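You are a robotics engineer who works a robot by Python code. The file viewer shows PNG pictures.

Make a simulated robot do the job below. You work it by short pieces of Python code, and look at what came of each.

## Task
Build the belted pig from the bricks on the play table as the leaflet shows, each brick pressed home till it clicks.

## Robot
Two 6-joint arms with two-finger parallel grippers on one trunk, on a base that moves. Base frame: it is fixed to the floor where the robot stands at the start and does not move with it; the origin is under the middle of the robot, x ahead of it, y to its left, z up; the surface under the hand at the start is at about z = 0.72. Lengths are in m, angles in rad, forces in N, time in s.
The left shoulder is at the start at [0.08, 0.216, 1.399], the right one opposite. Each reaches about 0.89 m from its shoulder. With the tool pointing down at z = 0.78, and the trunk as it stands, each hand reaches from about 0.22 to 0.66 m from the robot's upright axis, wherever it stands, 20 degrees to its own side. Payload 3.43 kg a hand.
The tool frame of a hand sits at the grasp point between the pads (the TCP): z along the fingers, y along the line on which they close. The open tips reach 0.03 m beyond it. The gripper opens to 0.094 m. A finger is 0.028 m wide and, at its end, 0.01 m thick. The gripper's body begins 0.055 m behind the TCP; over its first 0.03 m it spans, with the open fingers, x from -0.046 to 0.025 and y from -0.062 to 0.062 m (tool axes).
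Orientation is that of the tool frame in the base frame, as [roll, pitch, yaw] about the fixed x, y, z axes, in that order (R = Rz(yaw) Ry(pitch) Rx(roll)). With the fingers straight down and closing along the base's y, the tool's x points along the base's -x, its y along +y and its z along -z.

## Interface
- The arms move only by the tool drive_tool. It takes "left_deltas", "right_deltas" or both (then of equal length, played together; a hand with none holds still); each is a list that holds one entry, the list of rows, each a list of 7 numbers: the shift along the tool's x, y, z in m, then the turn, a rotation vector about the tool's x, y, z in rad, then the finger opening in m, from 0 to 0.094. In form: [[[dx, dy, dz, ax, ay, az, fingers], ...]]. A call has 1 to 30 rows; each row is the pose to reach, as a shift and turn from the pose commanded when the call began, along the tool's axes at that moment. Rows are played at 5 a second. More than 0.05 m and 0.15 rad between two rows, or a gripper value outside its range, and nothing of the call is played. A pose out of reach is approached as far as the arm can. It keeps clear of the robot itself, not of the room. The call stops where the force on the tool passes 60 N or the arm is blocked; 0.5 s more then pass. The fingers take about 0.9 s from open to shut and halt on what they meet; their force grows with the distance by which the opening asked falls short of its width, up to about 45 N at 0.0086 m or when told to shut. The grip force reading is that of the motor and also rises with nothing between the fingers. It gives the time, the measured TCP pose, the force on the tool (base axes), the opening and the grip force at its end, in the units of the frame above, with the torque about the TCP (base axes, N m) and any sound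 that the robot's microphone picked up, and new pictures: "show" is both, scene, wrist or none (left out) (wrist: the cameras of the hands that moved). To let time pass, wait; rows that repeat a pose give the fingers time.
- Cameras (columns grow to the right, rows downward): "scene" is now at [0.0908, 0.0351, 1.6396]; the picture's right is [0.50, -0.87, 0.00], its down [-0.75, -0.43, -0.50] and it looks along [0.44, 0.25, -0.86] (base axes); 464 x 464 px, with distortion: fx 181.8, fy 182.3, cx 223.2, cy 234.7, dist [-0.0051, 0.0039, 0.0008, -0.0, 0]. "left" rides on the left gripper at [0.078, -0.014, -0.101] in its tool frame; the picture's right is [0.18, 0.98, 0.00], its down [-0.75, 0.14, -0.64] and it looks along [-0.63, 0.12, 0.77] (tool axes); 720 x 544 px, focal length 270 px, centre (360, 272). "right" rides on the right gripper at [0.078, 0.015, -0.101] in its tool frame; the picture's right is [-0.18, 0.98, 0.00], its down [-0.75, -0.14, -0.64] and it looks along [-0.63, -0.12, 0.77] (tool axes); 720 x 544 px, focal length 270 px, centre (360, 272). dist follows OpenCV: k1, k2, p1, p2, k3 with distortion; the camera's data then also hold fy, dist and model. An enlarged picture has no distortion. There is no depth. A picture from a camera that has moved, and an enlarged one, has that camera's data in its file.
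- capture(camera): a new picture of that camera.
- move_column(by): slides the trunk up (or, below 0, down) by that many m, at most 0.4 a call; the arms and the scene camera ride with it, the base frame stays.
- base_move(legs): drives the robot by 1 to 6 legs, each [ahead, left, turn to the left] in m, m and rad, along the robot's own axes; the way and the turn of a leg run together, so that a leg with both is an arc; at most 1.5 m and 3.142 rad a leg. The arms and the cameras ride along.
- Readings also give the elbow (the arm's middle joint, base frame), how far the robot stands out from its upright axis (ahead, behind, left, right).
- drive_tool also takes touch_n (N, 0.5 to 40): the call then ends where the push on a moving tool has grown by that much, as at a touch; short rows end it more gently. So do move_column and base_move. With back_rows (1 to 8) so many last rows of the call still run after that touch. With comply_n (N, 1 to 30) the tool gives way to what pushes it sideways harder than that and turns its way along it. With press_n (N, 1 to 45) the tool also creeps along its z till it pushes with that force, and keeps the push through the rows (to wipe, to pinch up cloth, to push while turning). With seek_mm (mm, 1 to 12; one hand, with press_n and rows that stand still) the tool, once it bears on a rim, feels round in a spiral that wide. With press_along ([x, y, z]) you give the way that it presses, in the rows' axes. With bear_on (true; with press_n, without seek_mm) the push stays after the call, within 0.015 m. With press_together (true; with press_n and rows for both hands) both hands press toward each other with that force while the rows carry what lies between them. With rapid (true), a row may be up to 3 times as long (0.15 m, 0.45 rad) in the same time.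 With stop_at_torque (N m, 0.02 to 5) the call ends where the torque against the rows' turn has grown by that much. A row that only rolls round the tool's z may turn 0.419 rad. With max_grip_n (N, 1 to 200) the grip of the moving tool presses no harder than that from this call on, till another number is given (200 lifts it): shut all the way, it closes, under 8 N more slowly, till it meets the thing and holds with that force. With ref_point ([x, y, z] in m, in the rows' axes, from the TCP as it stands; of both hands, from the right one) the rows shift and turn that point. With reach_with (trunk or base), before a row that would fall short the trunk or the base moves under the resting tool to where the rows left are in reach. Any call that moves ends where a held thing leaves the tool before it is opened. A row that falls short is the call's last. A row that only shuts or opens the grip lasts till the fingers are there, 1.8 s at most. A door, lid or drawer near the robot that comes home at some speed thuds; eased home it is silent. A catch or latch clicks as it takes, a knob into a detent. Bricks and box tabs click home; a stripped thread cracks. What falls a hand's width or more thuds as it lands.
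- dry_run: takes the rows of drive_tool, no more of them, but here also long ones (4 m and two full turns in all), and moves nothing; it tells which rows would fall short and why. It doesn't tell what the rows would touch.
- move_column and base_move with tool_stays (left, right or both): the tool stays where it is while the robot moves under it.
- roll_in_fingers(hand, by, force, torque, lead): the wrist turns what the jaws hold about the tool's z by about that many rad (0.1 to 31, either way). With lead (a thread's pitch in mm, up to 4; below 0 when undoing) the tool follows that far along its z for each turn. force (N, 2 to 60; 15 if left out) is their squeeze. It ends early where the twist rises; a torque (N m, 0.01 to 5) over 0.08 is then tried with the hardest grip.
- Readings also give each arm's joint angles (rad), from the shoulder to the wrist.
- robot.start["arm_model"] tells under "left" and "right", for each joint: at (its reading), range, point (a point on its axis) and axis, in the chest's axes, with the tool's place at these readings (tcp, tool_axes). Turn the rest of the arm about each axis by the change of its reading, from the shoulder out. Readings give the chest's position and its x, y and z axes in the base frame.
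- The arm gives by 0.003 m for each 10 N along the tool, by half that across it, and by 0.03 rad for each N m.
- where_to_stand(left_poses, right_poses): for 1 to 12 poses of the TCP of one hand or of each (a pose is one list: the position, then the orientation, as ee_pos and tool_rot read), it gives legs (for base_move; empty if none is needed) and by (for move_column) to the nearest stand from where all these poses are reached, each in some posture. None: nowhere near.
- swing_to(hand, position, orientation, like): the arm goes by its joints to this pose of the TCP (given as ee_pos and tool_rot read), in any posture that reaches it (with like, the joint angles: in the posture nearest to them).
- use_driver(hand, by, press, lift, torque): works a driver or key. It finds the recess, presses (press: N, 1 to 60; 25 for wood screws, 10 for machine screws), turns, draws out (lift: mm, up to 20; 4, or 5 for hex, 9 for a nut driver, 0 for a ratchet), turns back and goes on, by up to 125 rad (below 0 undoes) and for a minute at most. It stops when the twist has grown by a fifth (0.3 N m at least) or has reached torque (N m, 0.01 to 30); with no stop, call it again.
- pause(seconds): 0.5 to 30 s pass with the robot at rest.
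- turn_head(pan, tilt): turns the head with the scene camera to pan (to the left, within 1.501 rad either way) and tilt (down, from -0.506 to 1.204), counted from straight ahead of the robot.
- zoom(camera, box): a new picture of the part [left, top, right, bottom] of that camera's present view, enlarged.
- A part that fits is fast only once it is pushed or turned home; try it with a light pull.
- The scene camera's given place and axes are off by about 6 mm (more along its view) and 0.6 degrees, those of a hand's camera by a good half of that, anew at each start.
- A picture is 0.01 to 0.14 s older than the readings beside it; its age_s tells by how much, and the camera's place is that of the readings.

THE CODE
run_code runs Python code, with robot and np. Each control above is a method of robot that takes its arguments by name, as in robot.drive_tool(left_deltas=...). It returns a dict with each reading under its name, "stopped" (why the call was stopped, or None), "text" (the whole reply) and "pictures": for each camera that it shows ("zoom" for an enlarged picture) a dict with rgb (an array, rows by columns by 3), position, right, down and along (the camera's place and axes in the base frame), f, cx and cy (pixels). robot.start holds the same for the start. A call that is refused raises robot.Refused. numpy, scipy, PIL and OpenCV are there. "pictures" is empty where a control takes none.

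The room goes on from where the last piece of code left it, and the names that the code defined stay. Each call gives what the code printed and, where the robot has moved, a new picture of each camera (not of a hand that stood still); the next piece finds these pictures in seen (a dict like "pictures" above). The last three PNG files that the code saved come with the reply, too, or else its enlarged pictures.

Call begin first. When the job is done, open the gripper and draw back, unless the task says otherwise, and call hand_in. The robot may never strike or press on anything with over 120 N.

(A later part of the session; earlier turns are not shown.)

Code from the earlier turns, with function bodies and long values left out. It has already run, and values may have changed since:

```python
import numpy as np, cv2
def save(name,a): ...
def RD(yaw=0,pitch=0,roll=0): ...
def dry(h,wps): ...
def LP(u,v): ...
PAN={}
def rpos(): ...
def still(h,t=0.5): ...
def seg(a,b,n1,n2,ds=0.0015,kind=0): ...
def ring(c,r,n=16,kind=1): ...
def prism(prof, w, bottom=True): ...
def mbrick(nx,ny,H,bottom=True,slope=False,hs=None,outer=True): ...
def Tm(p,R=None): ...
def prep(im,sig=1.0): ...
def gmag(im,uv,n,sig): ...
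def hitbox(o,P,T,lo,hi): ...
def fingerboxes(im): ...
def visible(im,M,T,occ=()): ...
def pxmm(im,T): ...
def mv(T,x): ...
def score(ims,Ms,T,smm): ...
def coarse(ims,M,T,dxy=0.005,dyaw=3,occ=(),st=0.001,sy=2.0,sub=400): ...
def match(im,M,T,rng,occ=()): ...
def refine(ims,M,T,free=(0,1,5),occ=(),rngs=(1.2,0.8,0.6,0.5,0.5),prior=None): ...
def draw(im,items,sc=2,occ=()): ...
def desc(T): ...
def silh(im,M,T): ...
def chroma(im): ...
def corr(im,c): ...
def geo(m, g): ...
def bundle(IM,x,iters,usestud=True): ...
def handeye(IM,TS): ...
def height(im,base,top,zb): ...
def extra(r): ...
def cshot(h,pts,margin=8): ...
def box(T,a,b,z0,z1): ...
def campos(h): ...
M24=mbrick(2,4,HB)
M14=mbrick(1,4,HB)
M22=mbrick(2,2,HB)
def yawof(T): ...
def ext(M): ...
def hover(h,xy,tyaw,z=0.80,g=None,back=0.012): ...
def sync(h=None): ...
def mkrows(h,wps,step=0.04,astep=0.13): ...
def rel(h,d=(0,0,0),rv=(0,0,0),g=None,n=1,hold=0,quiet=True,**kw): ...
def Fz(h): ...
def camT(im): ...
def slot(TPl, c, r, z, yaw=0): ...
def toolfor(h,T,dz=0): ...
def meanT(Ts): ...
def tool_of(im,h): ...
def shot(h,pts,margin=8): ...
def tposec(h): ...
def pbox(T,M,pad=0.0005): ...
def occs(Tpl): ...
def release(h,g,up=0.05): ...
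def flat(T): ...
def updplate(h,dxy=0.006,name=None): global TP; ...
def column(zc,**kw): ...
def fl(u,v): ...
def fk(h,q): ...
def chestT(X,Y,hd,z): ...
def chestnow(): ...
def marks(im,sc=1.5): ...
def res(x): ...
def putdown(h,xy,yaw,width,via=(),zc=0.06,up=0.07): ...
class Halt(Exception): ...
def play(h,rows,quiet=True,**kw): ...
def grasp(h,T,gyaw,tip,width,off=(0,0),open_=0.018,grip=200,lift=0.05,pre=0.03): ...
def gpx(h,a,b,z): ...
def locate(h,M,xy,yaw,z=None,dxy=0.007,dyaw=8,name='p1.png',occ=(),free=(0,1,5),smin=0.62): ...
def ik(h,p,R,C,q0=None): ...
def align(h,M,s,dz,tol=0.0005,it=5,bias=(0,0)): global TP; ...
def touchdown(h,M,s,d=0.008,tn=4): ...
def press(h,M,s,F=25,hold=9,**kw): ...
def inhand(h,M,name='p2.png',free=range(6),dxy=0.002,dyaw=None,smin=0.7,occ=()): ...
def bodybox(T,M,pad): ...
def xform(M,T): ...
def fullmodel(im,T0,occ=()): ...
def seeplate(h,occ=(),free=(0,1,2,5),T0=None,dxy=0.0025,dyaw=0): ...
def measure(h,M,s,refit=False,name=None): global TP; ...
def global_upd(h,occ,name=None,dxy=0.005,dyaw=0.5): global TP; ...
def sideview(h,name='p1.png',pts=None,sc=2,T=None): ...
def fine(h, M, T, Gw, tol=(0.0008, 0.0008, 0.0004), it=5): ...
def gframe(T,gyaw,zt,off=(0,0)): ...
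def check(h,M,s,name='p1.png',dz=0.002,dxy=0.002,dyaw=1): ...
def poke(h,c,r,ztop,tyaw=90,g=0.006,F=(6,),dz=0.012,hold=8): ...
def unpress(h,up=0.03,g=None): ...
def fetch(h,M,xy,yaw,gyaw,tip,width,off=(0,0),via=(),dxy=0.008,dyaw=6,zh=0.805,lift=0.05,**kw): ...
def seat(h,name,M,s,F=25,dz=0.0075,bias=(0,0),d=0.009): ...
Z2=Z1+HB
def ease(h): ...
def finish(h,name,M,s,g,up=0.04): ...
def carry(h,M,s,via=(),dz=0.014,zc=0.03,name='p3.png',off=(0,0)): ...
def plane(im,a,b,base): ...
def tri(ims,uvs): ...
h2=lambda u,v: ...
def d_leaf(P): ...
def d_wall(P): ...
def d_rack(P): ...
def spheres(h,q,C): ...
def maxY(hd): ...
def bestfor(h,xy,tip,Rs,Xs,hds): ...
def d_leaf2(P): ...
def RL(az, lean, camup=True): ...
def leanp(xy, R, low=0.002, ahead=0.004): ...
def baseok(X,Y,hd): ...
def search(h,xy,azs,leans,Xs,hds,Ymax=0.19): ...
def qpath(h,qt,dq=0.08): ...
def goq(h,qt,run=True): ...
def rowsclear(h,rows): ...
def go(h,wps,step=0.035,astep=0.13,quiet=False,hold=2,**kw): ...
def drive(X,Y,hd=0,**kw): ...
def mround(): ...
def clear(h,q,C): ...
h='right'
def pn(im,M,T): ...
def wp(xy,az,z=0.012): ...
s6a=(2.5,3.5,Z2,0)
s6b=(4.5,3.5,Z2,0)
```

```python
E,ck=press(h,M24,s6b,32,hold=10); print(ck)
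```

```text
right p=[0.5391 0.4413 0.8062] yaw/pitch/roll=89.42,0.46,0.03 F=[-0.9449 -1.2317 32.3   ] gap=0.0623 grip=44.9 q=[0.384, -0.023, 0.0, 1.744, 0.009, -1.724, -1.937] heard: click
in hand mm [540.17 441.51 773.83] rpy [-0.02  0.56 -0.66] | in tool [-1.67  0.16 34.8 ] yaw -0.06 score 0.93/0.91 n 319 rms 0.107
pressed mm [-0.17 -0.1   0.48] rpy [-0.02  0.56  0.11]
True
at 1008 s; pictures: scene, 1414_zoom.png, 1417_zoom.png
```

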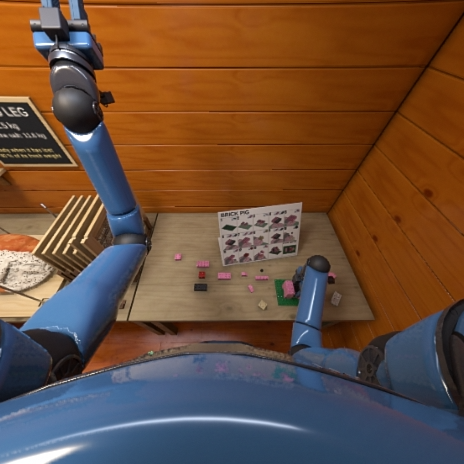

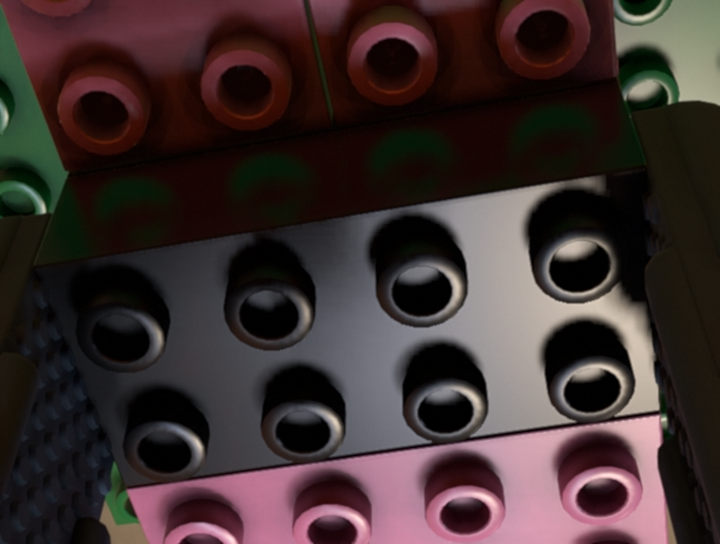

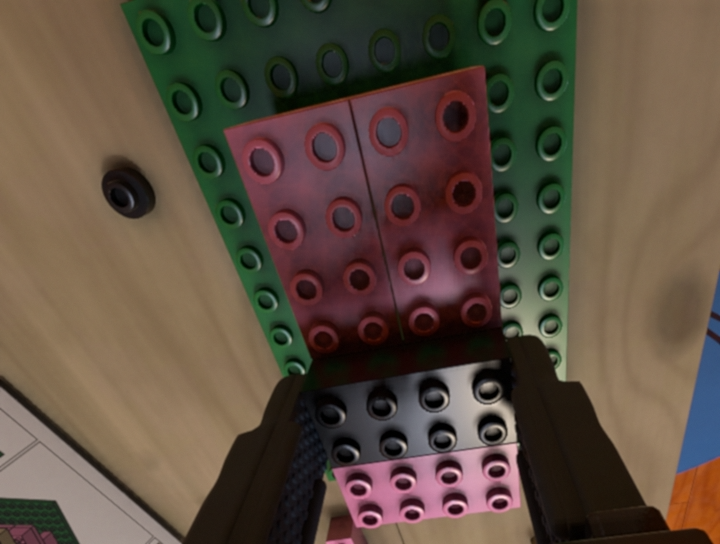

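```python
finish(h,'6b',M24,s6b,0.08)
go(h,[((0.44,0.47,0.85),RD(60)),((0.393,0.50,0.82),RD(10),0.094)],quiet=True)
go(h,[((0.393,0.515,0.805),RD(0),0.094)],quiet=True)
T14,im=locate(h,M14,(0.393,0.505),-90,dxy=0.01,dyaw=14)
```

```text
right p=[0.5408 0.4402 0.8075] yaw/pitch/roll=89.53,0.57,-0.03 F=[0.1706 0.7622 2.6   ] gap=0.0623 grip=45.0 q=[0.384, -0.03, 0.0, 1.756, 0.01, -1.73, -1.939] 
right p=[0.5401 0.4398 0.8067] yaw/pitch/roll=89.42,1.03,-0.09 F=[ 0.5244 -0.3536  0.2   ] gap=0.0805 grip=0.0 q=[0.389, -0.028, 0.0, 1.751, 0.019, -1.73, -1.944] 
right p=[0.5412 0.441  0.8467] yaw/pitch/roll=89.42,1.03,-0.09 F=[ 0.5792  0.0671 -0.2   ] gap=0.0805 grip=0.1 q=[0.387, -0.017, 0.0, 1.864, 0.019, -1.854, -1.939] 
plate mm [554.33 440.3  721.74] rpy [ 0.   0.  -0.5] 2100 0.189 0.88
CHECK mm [-0.4   0.02  0.34] rpy [-0.07  1.23  0.03] score 0.94 n 390 | plate mm [554.34 440.28 721.76] rpy [ 0.   0.  -0.5]
located mm [392.86 508.49 722.68] rpy [  0.     0.   -88.82] score 0.89/0.93 n 282 rms 0.071
at 1016 s; pictures: scene, right, left, p3.png, p1.png
```

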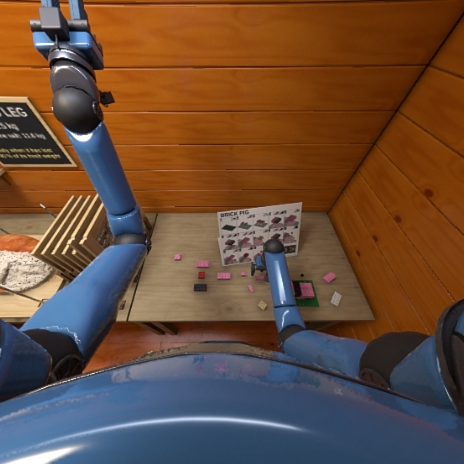

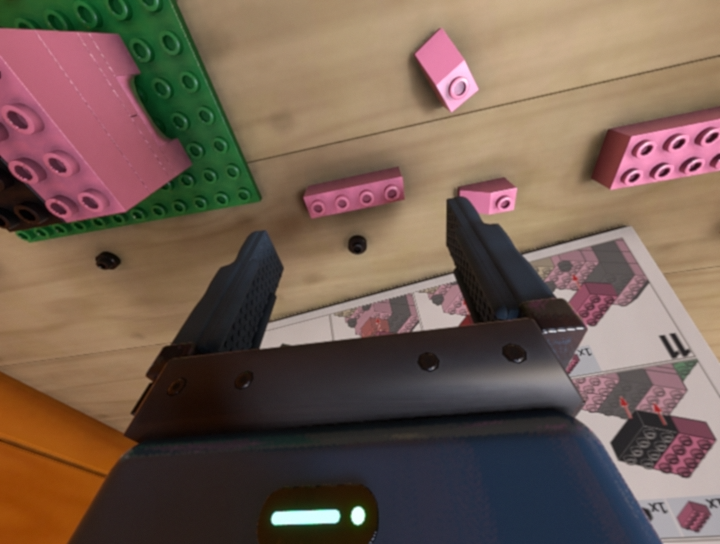

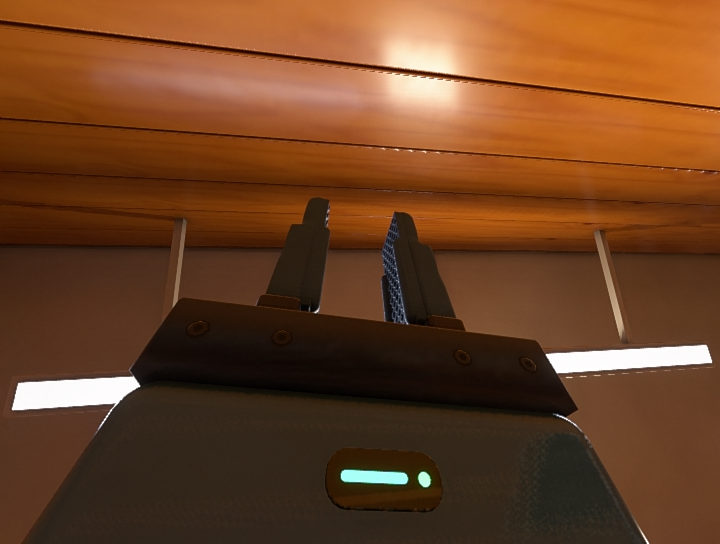

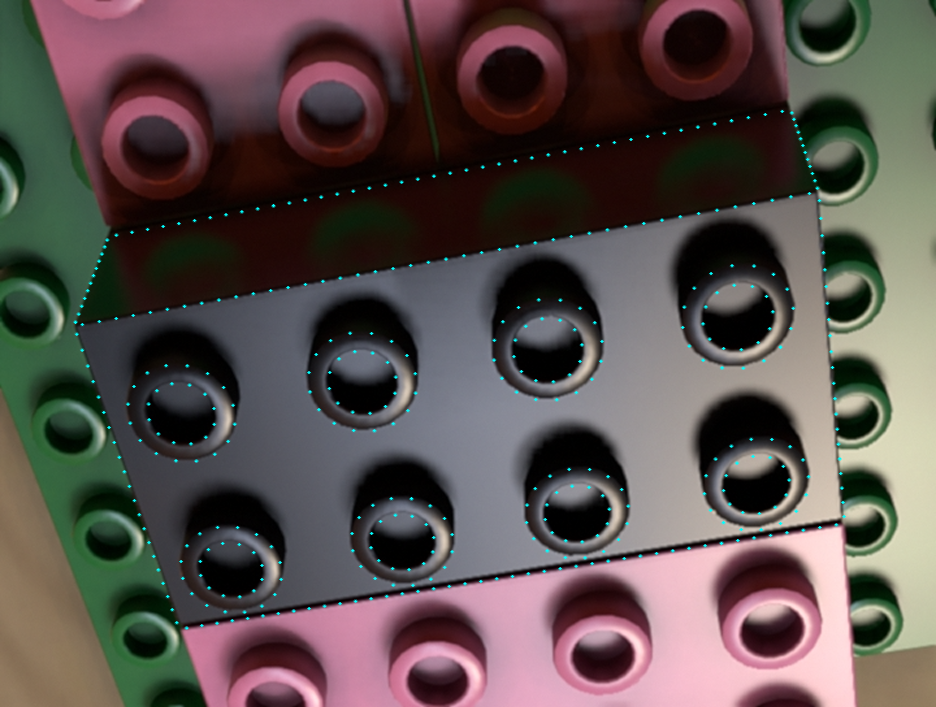

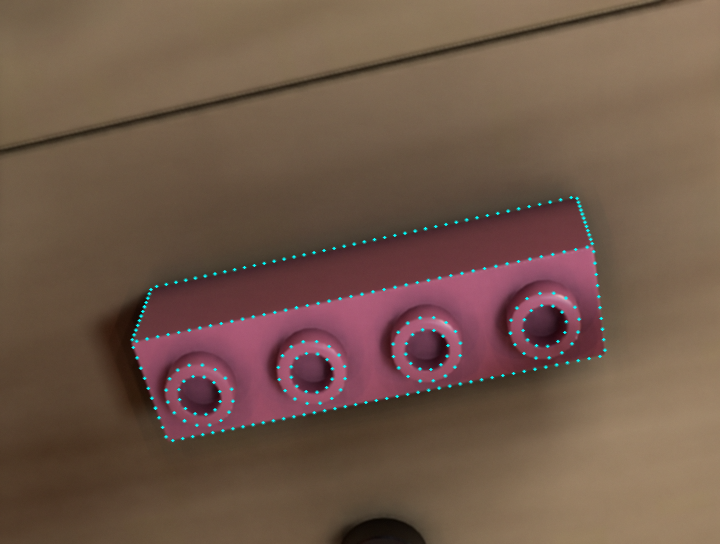

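```python
grasp(h,T14,90,0.005,0.064,off=(0.0055,0),lift=0.09); inhand(h,M14)
s7a=(6,3.5,Z2,0)
carry(h,M14,s7a,via=[((0.42,0.48,0.865),RD(40)),((0.48,0.46,0.865),RD(75))],dz=0.018,off=(0.003,0))
inhand(h,M14,dxy=0.001,dyaw=0)
```

```text
right p=[0.3939 0.503  0.758 ] yaw/pitch/roll=1.35,0.06,0.21 F=[-0.0793 -0.061   1.    ] gap=0.0623 grip=44.9 q=[-0.047, 0.082, 0.0, 1.47, 0.005, -1.55, 0.031] 
right p=[0.3942 0.5037 0.8472] yaw/pitch/roll=1.35,0.06,0.21 F=[-0.0427  0.2195 -0.6   ] gap=0.0623 grip=44.9 q=[-0.047, 0.086, 0.0, 1.749, 0.005, -1.834, 0.031] 
in hand mm [393.95 510.69 812.49] rpy [  0.16  -0.24 -88.84] | in tool [-6.99 -0.12 36.2 ] yaw 0.14 score 0.94/0.94 n 227 rms 0.119
plate mm [554.37 440.72 721.51] rpy [ 0.    0.   -0.64] 1735 0.195 0.87
right p=[0.5731 0.4408 0.8273] yaw/pitch/roll=89.47,0.23,0.21 F=[-0.5182 -0.1464 -1.    ] gap=0.0623 grip=44.6 q=[0.464, 0.009, 0.0, 1.773, 0.002, -1.787, -2.019] 
in hand mm [566.03 439.88 791.41] rpy [ 0.35  0.05 -0.87] | in tool [-6.81 -0.14 35.85] yaw 0.33 score 0.96/0.96 n 229 rms 0.115
at 1028 s; pictures: scene, right, p3.png, p2.png
```

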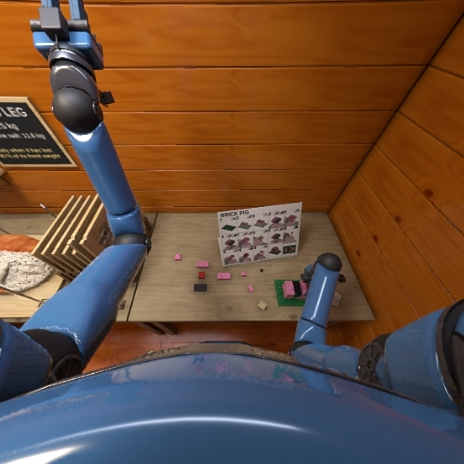

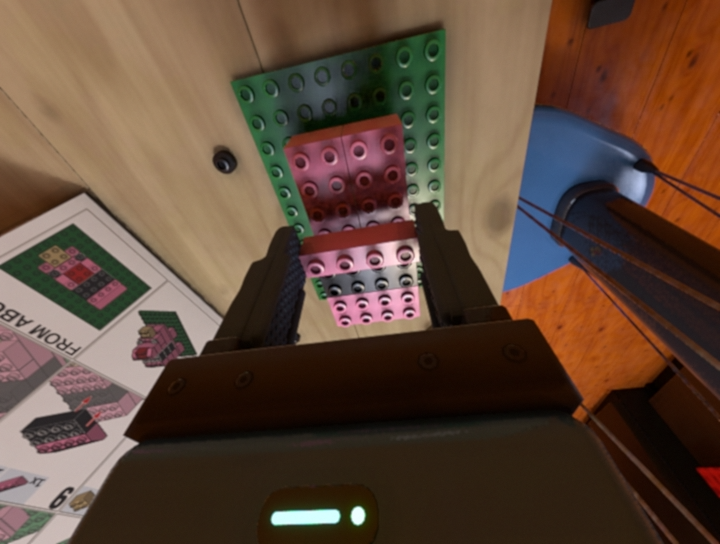

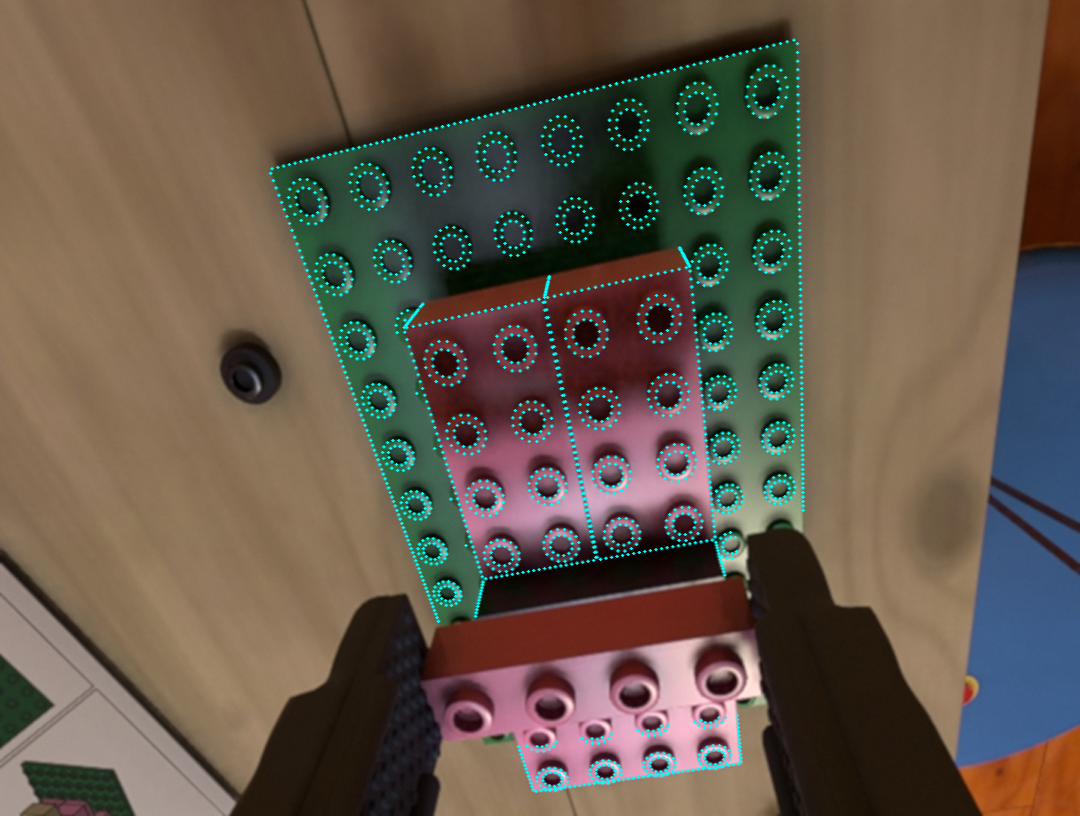

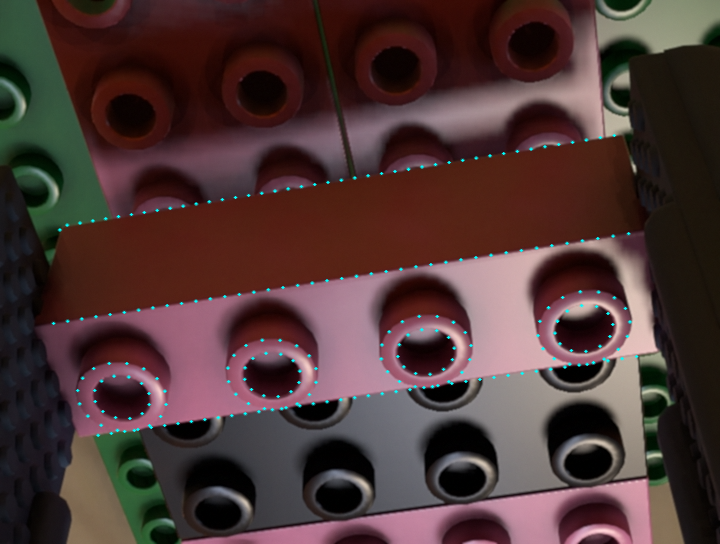

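```python
def seat(h,name,M,s,F=25,dz=0.0075,bias=(0,0),d=0.009,Fmax=32):
    align(h,M,s,dz,bias=bias)
    E=touchdown(h,M,s,d=d)
    if E[2,3]>0.006: raise Halt('touched too high')
    if np.abs(E[:2,3]).max()<0.0005 and E[2,3]<0.0042: E,ck=press(h,M,s,F)
    else: E,ck=press(h,M,s,F,hold=5,seek_mm=2.5)
    if not ck and E[2,3]<0.002: E,ck=press(h,M,s,Fmax,hold=10)
    if not ck or E[2,3]>0.0012: raise Halt('no click or not down')
    return E
seat(h,'7a',M14,s7a,F=20,bias=(0.0003,0),Fmax=28)
finish(h,'7a',M14,s7a,0.08)
```

```text
off mm [ 3.27  0.28 18.45] rpy [ 0.35  0.05 -0.33] n 1586 0.212 plate [554.8 439.7 721.8] -0.55
  off mm [0.97 0.01 7.2 ] rpy [-0.14  0.05  0.13] n 1482 0.209 plate [555.2 440.4 722. ] -0.55
  off mm [ 0.01 -0.71  7.84] rpy [-0.21  0.07  0.14] n 1487 0.220 plate [554.9 439.3 721.7] -0.55
  off mm [-0.04 -0.4   7.12] rpy [-0.19  0.01  0.14] n 1487 0.208 plate [555.1 439.1 722.5] -0.55
right p=[0.5712 0.4403 0.8137] yaw/pitch/roll=89.99,0.06,0.72 F=[-0.0854  0.439   0.2   ] gap=0.0623 grip=44.8 q=[0.456, 0.007, 0.0, 1.731, -0.002, -1.751, -2.021] stopped in row 8 (right hand): the force on the tool changed by as much as was asked; the commanded pose now lies on the row's line, as far along as the tool got
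touch mm [ 1.06 -0.4   4.18] rpy [0.01 0.06 0.13]
right p=[0.5695 0.444  0.8086] yaw/pitch/roll=89.82,0.34,0.32 F=[0.2072 1.0426 2.9   ] gap=0.0623 grip=44.7 q=[0.452, 0.009, 0.0, 1.716, 0.003, -1.733, -2.014] the right tool went since the first touch: [0.0009, 0.0033, -0.0041] | heard: click | stopped in row 6 (right hand): it sank and bears again, or is held from two sides; the commanded pose is now the measured one
in hand mm [562.54 442.55 774.16] rpy [ 0.98 -0.05 -0.96] | in tool [-6.77 -0.4  35.98] yaw 0.78 score 0.95/0.95 n 229 rms 0.088
pressed mm [-0.23  0.5  -0.17] rpy [ 0.98 -0.05 -0.75]
right p=[0.5701 0.4427 0.8076] yaw/pitch/roll=89.82,0.34,0.32 F=[ 0.1341  0.4817 -0.3   ] gap=0.0805 grip=0.1 q=[0.452, 0.009, 0.0, 1.71, 0.003, -1.728, -2.014] 
right p=[0.5671 0.4425 0.8481] yaw/pitch/roll=89.82,0.34,0.32 F=[-0.8231  0.2499 -0.1   ] gap=0.0805 grip=0.1 q=[0.452, 0.014, 0.0, 1.834, 0.003, -1.855, -2.012] 
plate mm [554.9  442.49 721.82] rpy [ 0.    0.   -0.18] 2304 0.219 0.9
CHECK mm [-0.1  -0.04 -0.09] rpy [-0.36  0.08  0.16] score 0.95 n 273 | plate mm [554.9  442.47 721.87] rpy [ 0.    0.   -0.19]
at 1042 s; pictures: scene, right, p3.png
```

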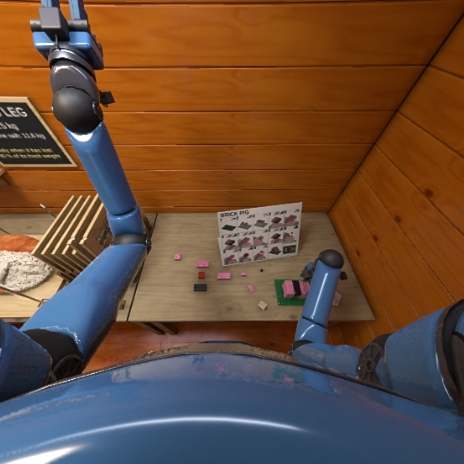

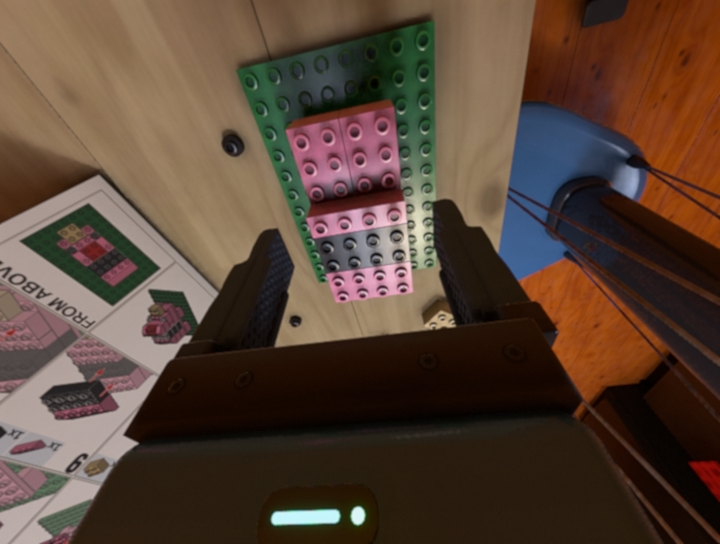

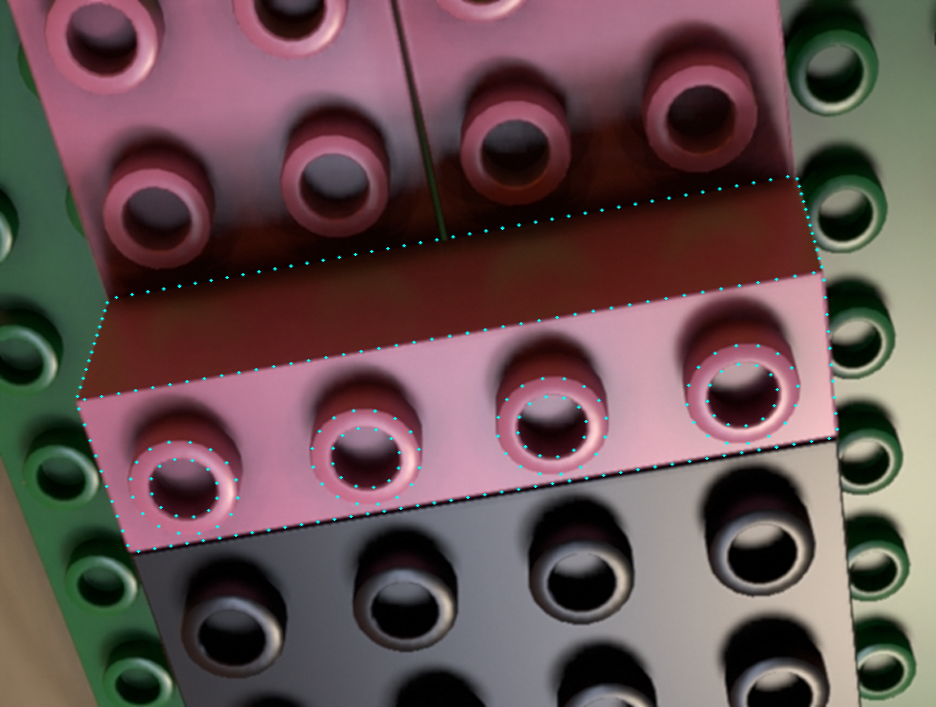

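```python
T=fetch(h,M24,(0.20,0.52),-90,90,0.005,0.064,off=(0.001,0),via=[((0.43,0.46,0.855),RD(60)),((0.28,0.48,0.83),RD(20))],lift=0.06)
s7b=(7.5,3.5,Z2,0)
carry(h,M24,s7b,via=[((0.30,0.48,0.85),RD(30)),((0.43,0.46,0.868),RD(70)),((0.55,0.445,0.865),RD(88))],dz=0.016,off=(0.003,0))
inhand(h,M24,dxy=0.001,dyaw=0)
```

```text
located mm [202.15 517.81 722.74] rpy [  0.     0.   -89.33] score 0.93/0.94 n 415 rms 0.055
right p=[0.2015 0.5168 0.7558] yaw/pitch/roll=0.66,-0.11,0.09 F=[ 0.0061 -0.5     0.5   ] gap=0.0623 grip=44.5 q=[-0.487, 0.286, 0.0, 1.194, 0.002, -1.482, 0.48] 
right p=[0.2006 0.5168 0.8181] yaw/pitch/roll=0.66,0.00,0.09 F=[0.5182 0.1464 0.7   ] gap=0.0623 grip=44.5 q=[-0.487, 0.264, 0.0, 1.421, 0.002, -1.684, 0.48] 
in hand mm [201.92 517.58 783.4 ] rpy [ -0.04   0.16 -89.19] | in tool [-1.91  0.07 34.52] yaw 0.03 score 0.90/0.91 n 347 rms 0.105
plate mm [553.83 442.26 721.91] rpy [ 0.    0.   -0.25] 1425 0.193 0.87
right p=[0.59   0.4413 0.8226] yaw/pitch/roll=89.76,-0.06,0.09 F=[ 0.0671 -0.5792  0.7   ] gap=0.0623 grip=44.7 q=[0.501, 0.03, 0.0, 1.735, -0.002, -1.766, -2.063] 
in hand mm [587.19 442.34 788.05] rpy [-0.08 -0.29 -0.3 ] | in tool [-1.92  0.08 34.49] yaw 0.04 score 0.91/0.92 n 338 rms 0.089
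at 1058 s; pictures: scene, right, p1.png, p3.png, p2.png
```

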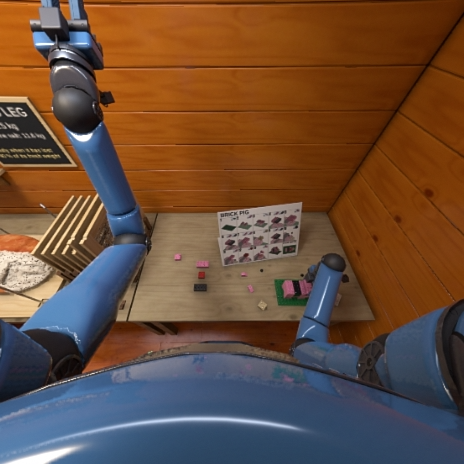

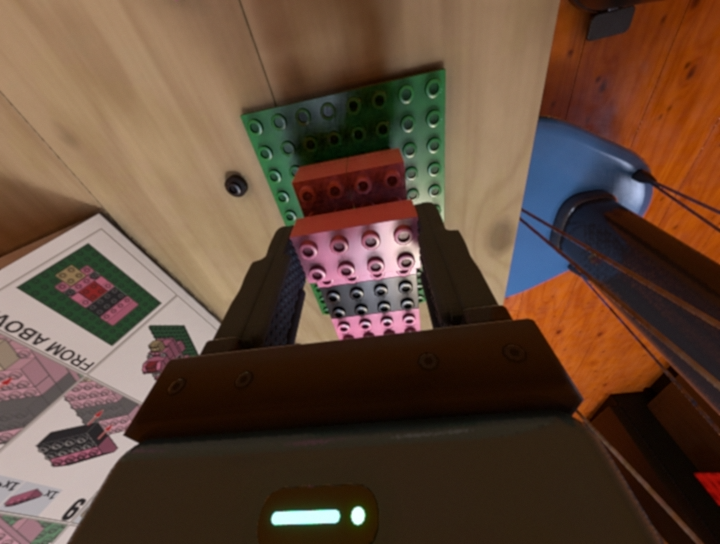

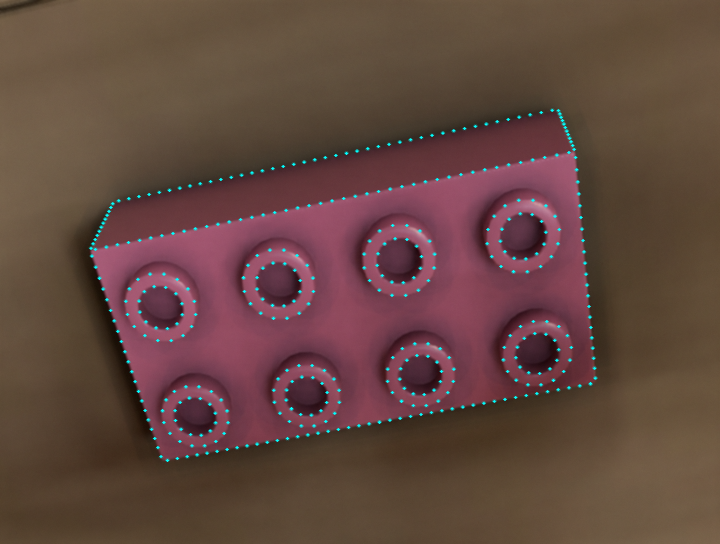

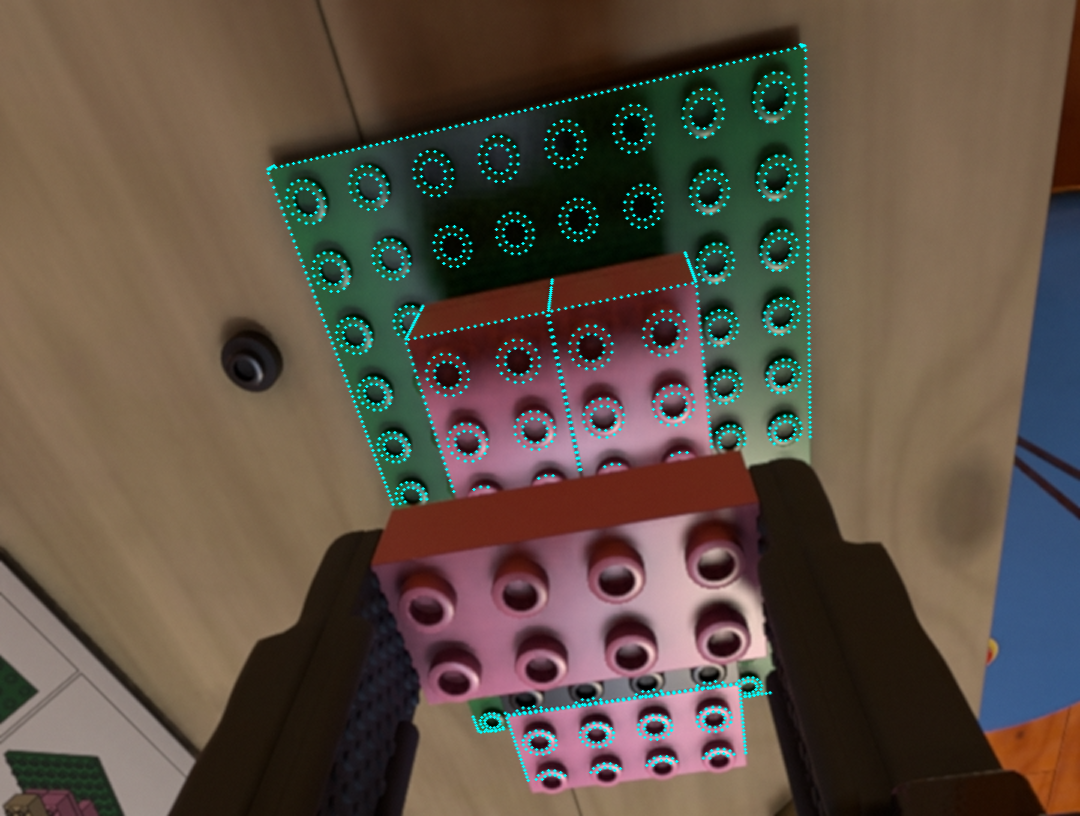

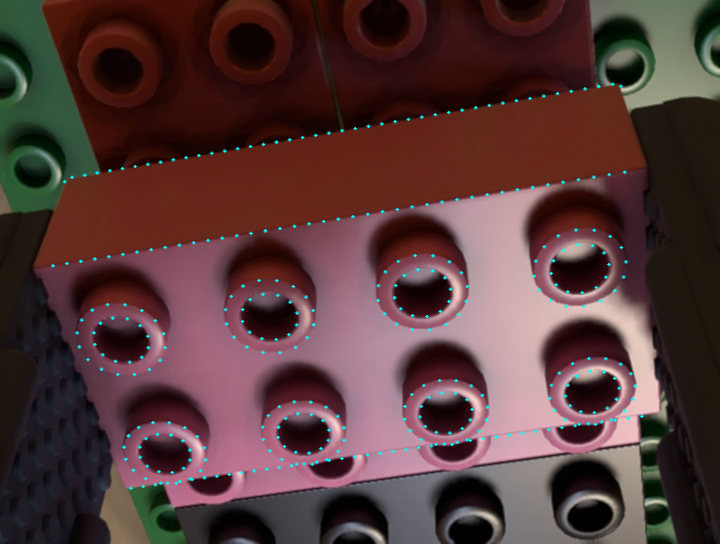

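```python
seat(h,'7b',M24,s7b,F=26,bias=(0.0002,0))
finish(h,'7b',M24,s7b,0.08)
```

```text
off mm [ 1.41 -0.9  15.54] rpy [-0.08 -0.29 -0.03] n 1097 0.175 plate [553.8 443.4 721.3] -0.27
  off mm [ 1.64 -1.03  7.38] rpy [-0.14 -0.28 -0.02] n 1103 0.194 plate [553.6 441.3 723. ] -0.26
  off mm [ 1.6  -0.67  7.59] rpy [-0.09  0.26 -0.02] n 1116 0.191 plate [554.3 442.3 722.7] -0.23
  off mm [0.72 0.56 7.26] rpy [-0.1  -0.29 -0.02] n 1136 0.196 plate [554.8 441.3 722.1] -0.3
  off mm [-0.33  0.16  7.47] rpy [-0.08  0.18 -0.01] n 1138 0.189 plate [554.3 442.  723.7] -0.31
  off mm [-0.31  0.06  7.37] rpy [-0.11  0.19 -0.04] n 1114 0.190 plate [554.2 442.  723.6] -0.27
right p=[0.5885 0.4426 0.8109] yaw/pitch/roll=89.82,0.40,0.15 F=[ 0.6646 -0.3719  1.1   ] gap=0.0623 grip=45.0 q=[0.501, 0.031, 0.0, 1.698, 0.005, -1.733, -2.063] stopped in row 9 (right hand): the force on the tool changed by as much as was asked; the commanded pose now lies on the row's line, as far along as the tool got
touch mm [0.03 0.07 3.62] rpy [-0.1   0.14 -0.03]
right p=[0.5881 0.4418 0.8069] yaw/pitch/roll=89.82,0.11,0.03 F=[-0.1703 -4.0424 26.3   ] gap=0.0623 grip=44.9 q=[0.501, 0.037, 0.0, 1.676, 0.003, -1.716, -2.061] heard: click
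in hand mm [587.15 441.74 773.31] rpy [-0.03 -0.2  -0.22] | in tool [-1.95  0.05 34.66] yaw 0.08 score 0.93/0.94 n 338 rms 0.090
pressed mm [0.12 0.24 0.24] rpy [-0.03 -0.2  -0.07]
right p=[0.5883 0.4424 0.8069] yaw/pitch/roll=89.82,0.11,0.09 F=[-0.1768 -0.2622  3.    ] gap=0.0623 grip=45.1 q=[0.499, 0.031, 0.0, 1.686, 0.002, -1.719, -2.061] 
right p=[0.5877 0.4421 0.8068] yaw/pitch/roll=89.82,0.11,0.09 F=[ 0.0123 -0.9999  0.3   ] gap=0.0801 grip=0.1 q=[0.497, 0.028, 0.0, 1.689, 0.002, -1.721, -2.059] 
right p=[0.5872 0.4427 0.8479] yaw/pitch/roll=89.82,0.00,0.03 F=[-0.4086  0.695   0.2   ] gap=0.0801 grip=0.1 q=[0.497, 0.037, 0.0, 1.805, 0.002, -1.843, -2.058] 
plate mm [553.79 443.3  721.98] rpy [ 0.    0.   -0.35] 2169 0.228 0.91
CHECK mm [-0.24  0.02  0.63] rpy [-0.24  0.94  0.06] score 0.95 n 403 | plate mm [553.77 443.27 722.  ] rpy [ 0.    0.   -0.35]
at 1072 s; pictures: scene, right, p3.png
```

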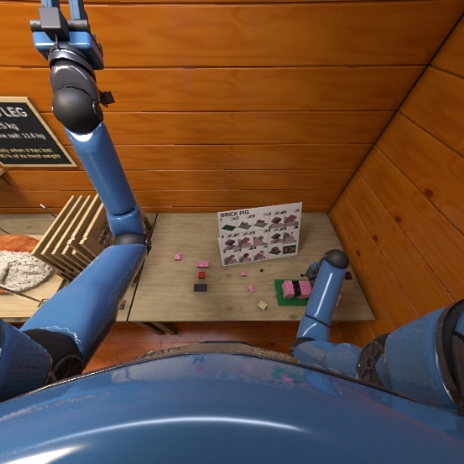

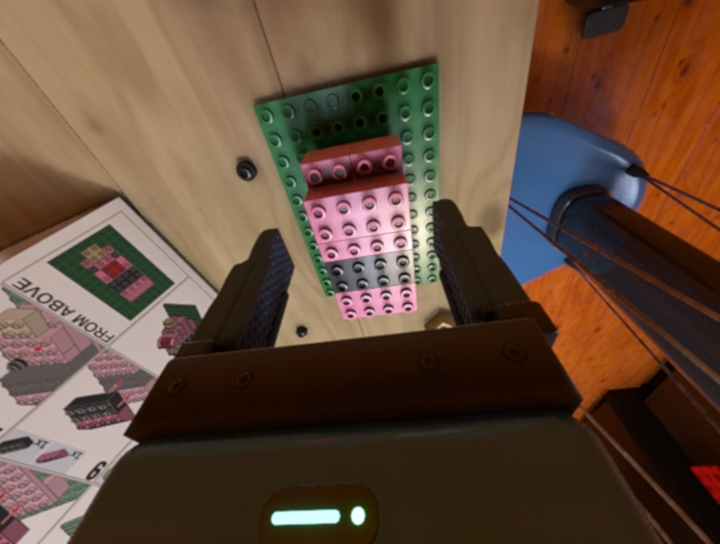

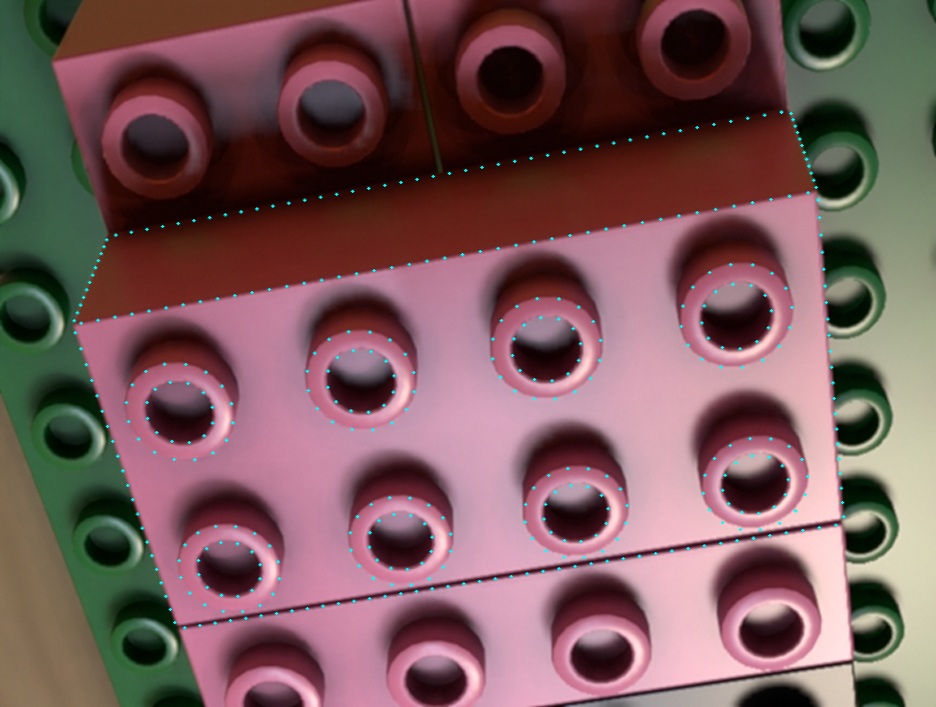

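```python
def rs(a,H=760): return cv2.resize(a,(int(a.shape[1]*H/a.shape[0]),H),interpolation=cv2.INTER_CUBIC)
save('p1.png',np.hstack([rs(PAN[n]) for n in (8,9,10)]))
save('p2.png',np.hstack([rs(PAN[n]) for n in (11,12,13)]))
save('p3.png',np.hstack([rs(PAN[n],900) for n in (14,15)]))
```

```text
at 1072 s; pictures: p3.png
```

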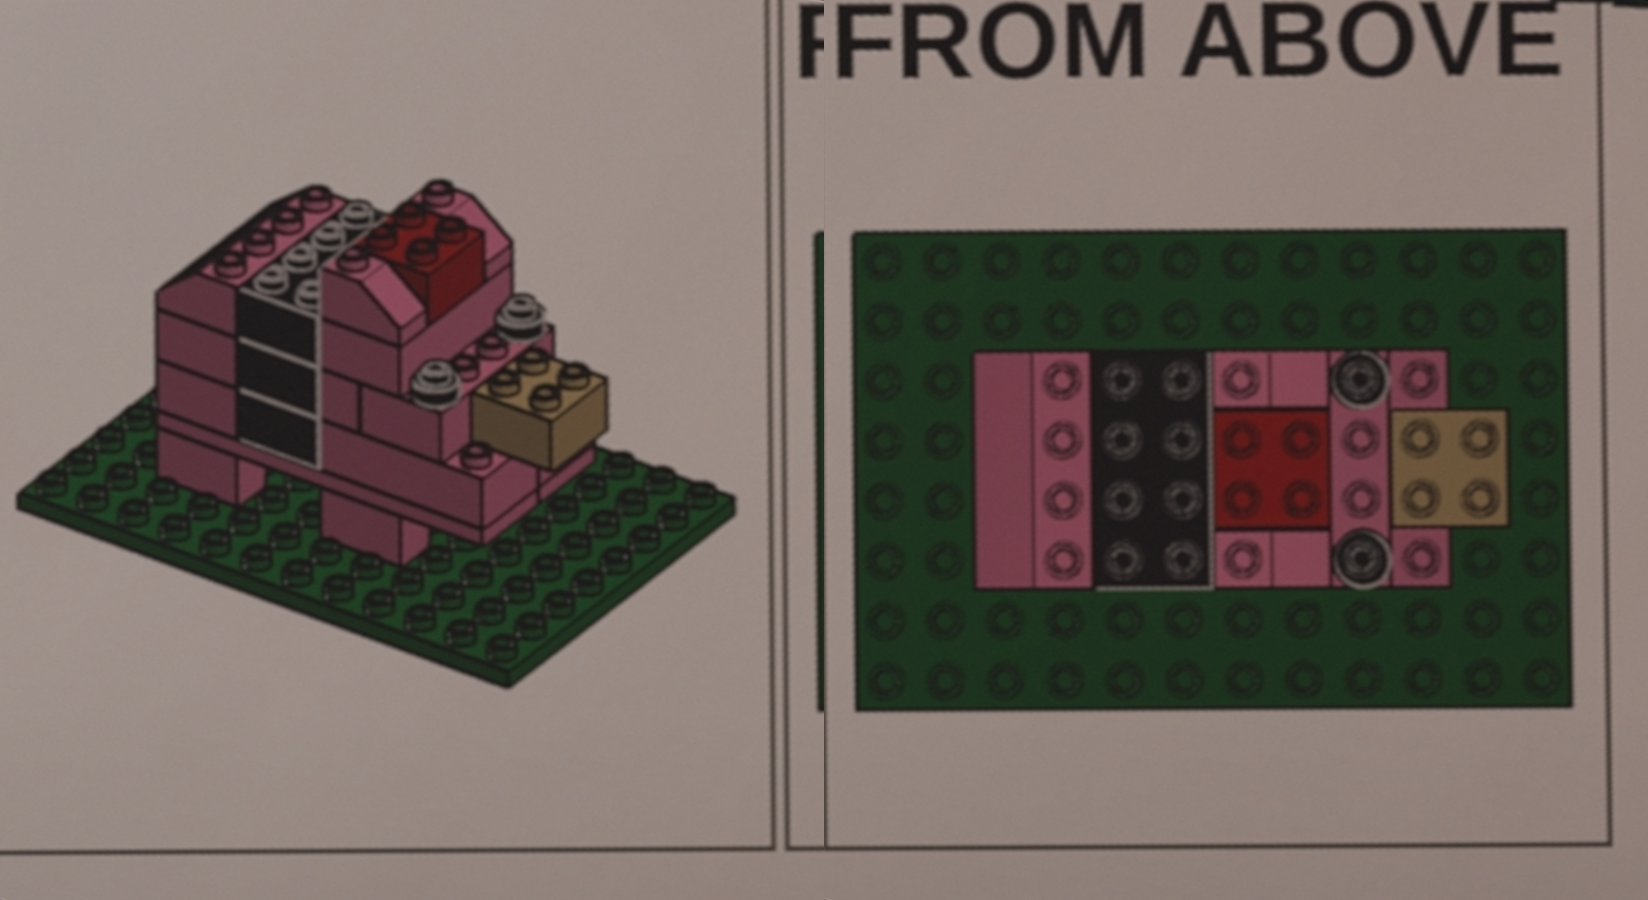

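```python
save('p1.png',np.hstack([rs(PAN[n],700) for n in (8,9)]))
save('p2.png',np.hstack([rs(PAN[n],700) for n in (10,11)]))
save('p3.png',np.hstack([rs(PAN[n],700) for n in (12,13)]))
```

```text
at 1072 s; pictures: p1.png, p2.png, p3.png
```

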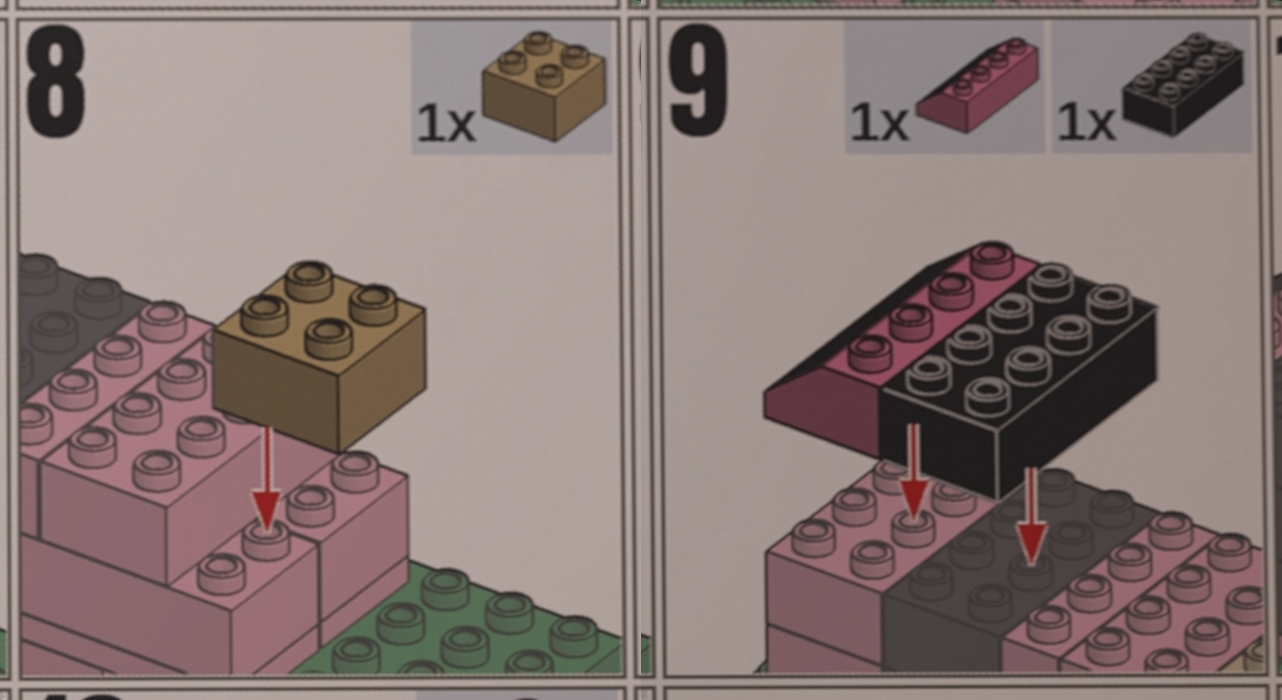

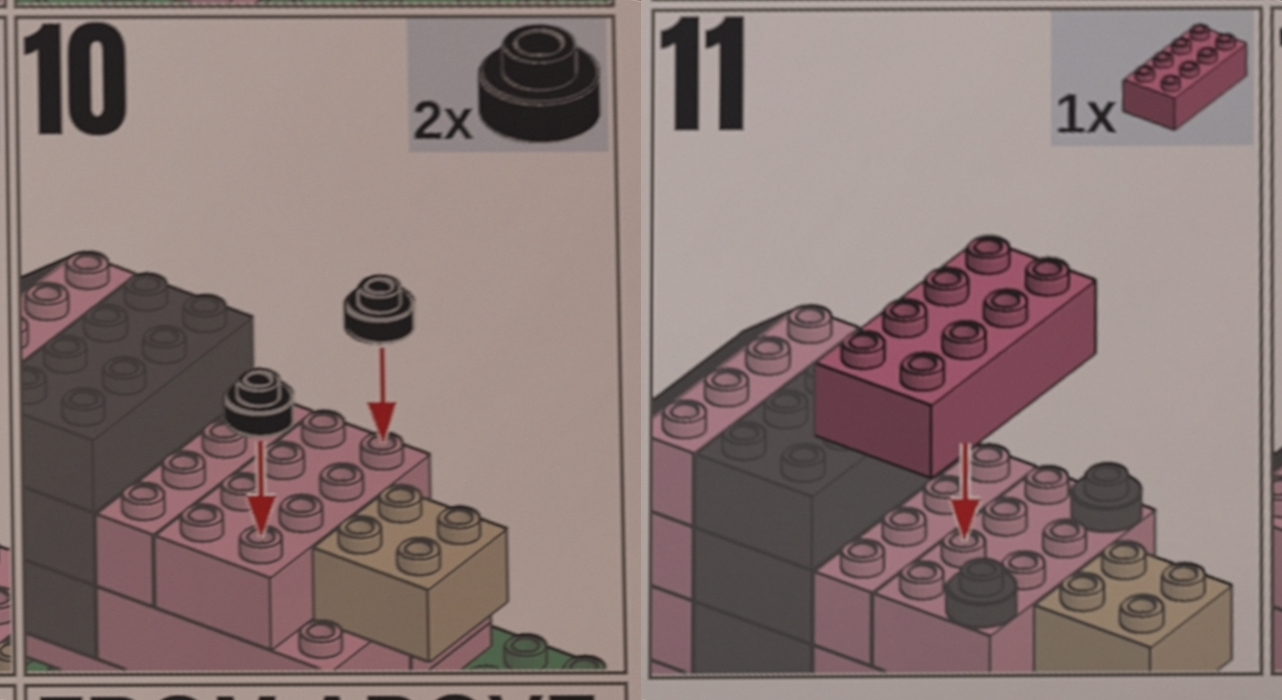

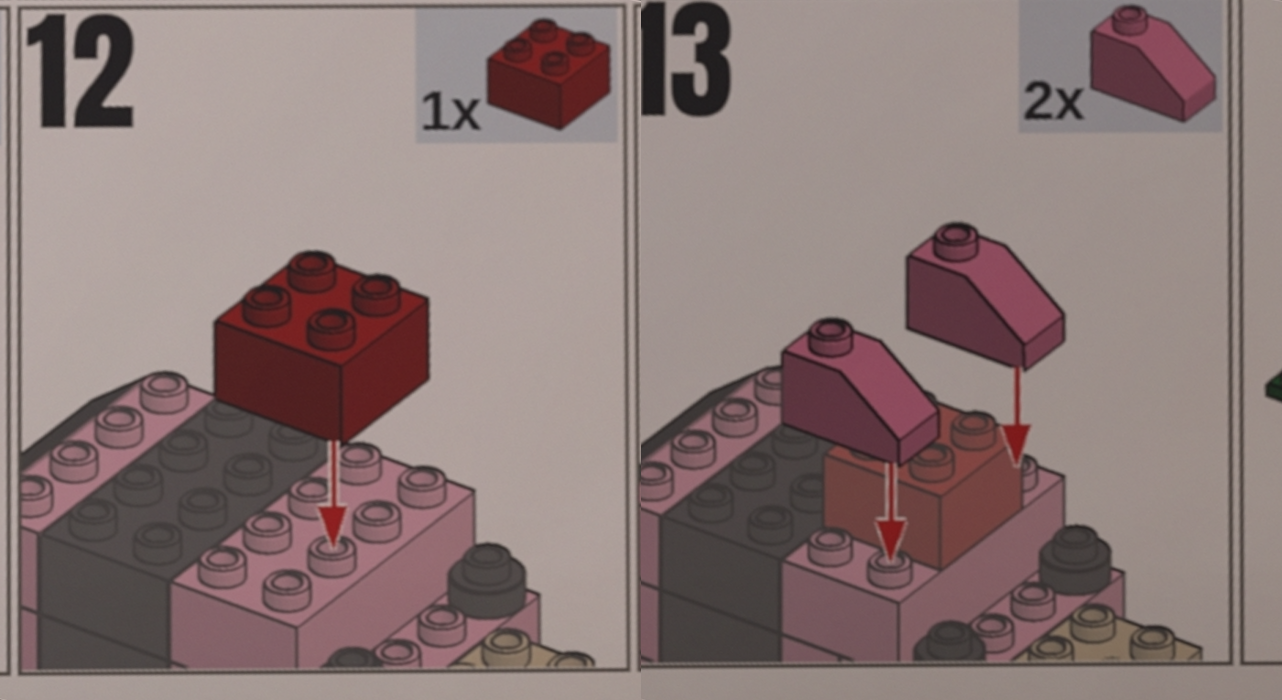

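```python
W=[((0.45,0.44,0.855),RD(70)),((0.385,0.40,0.82),RD(50),0.07),((0.372,0.381,0.80),RD(45),0.07)]
print(dry(h,W))
go(h,W)
Tt,im=locate(h,M22,(0.38,0.372),-45,dxy=0.01,dyaw=12)
```

```text
every row is in reach
right p=[0.3725 0.3807 0.8003] yaw/pitch/roll=44.61,0.23,0.49 F=[0.9755 0.372  1.1   ] gap=0.0702 grip=0.1 q=[-0.148, -0.255, 0.0, 1.946, 0.009, -1.695, -0.627] 
located mm [381.36 375.73 721.64] rpy [  0.     0.   -39.36] score 0.77/0.87 n 272 rms 0.082
at 1075 s; pictures: scene, right, p1.png
```

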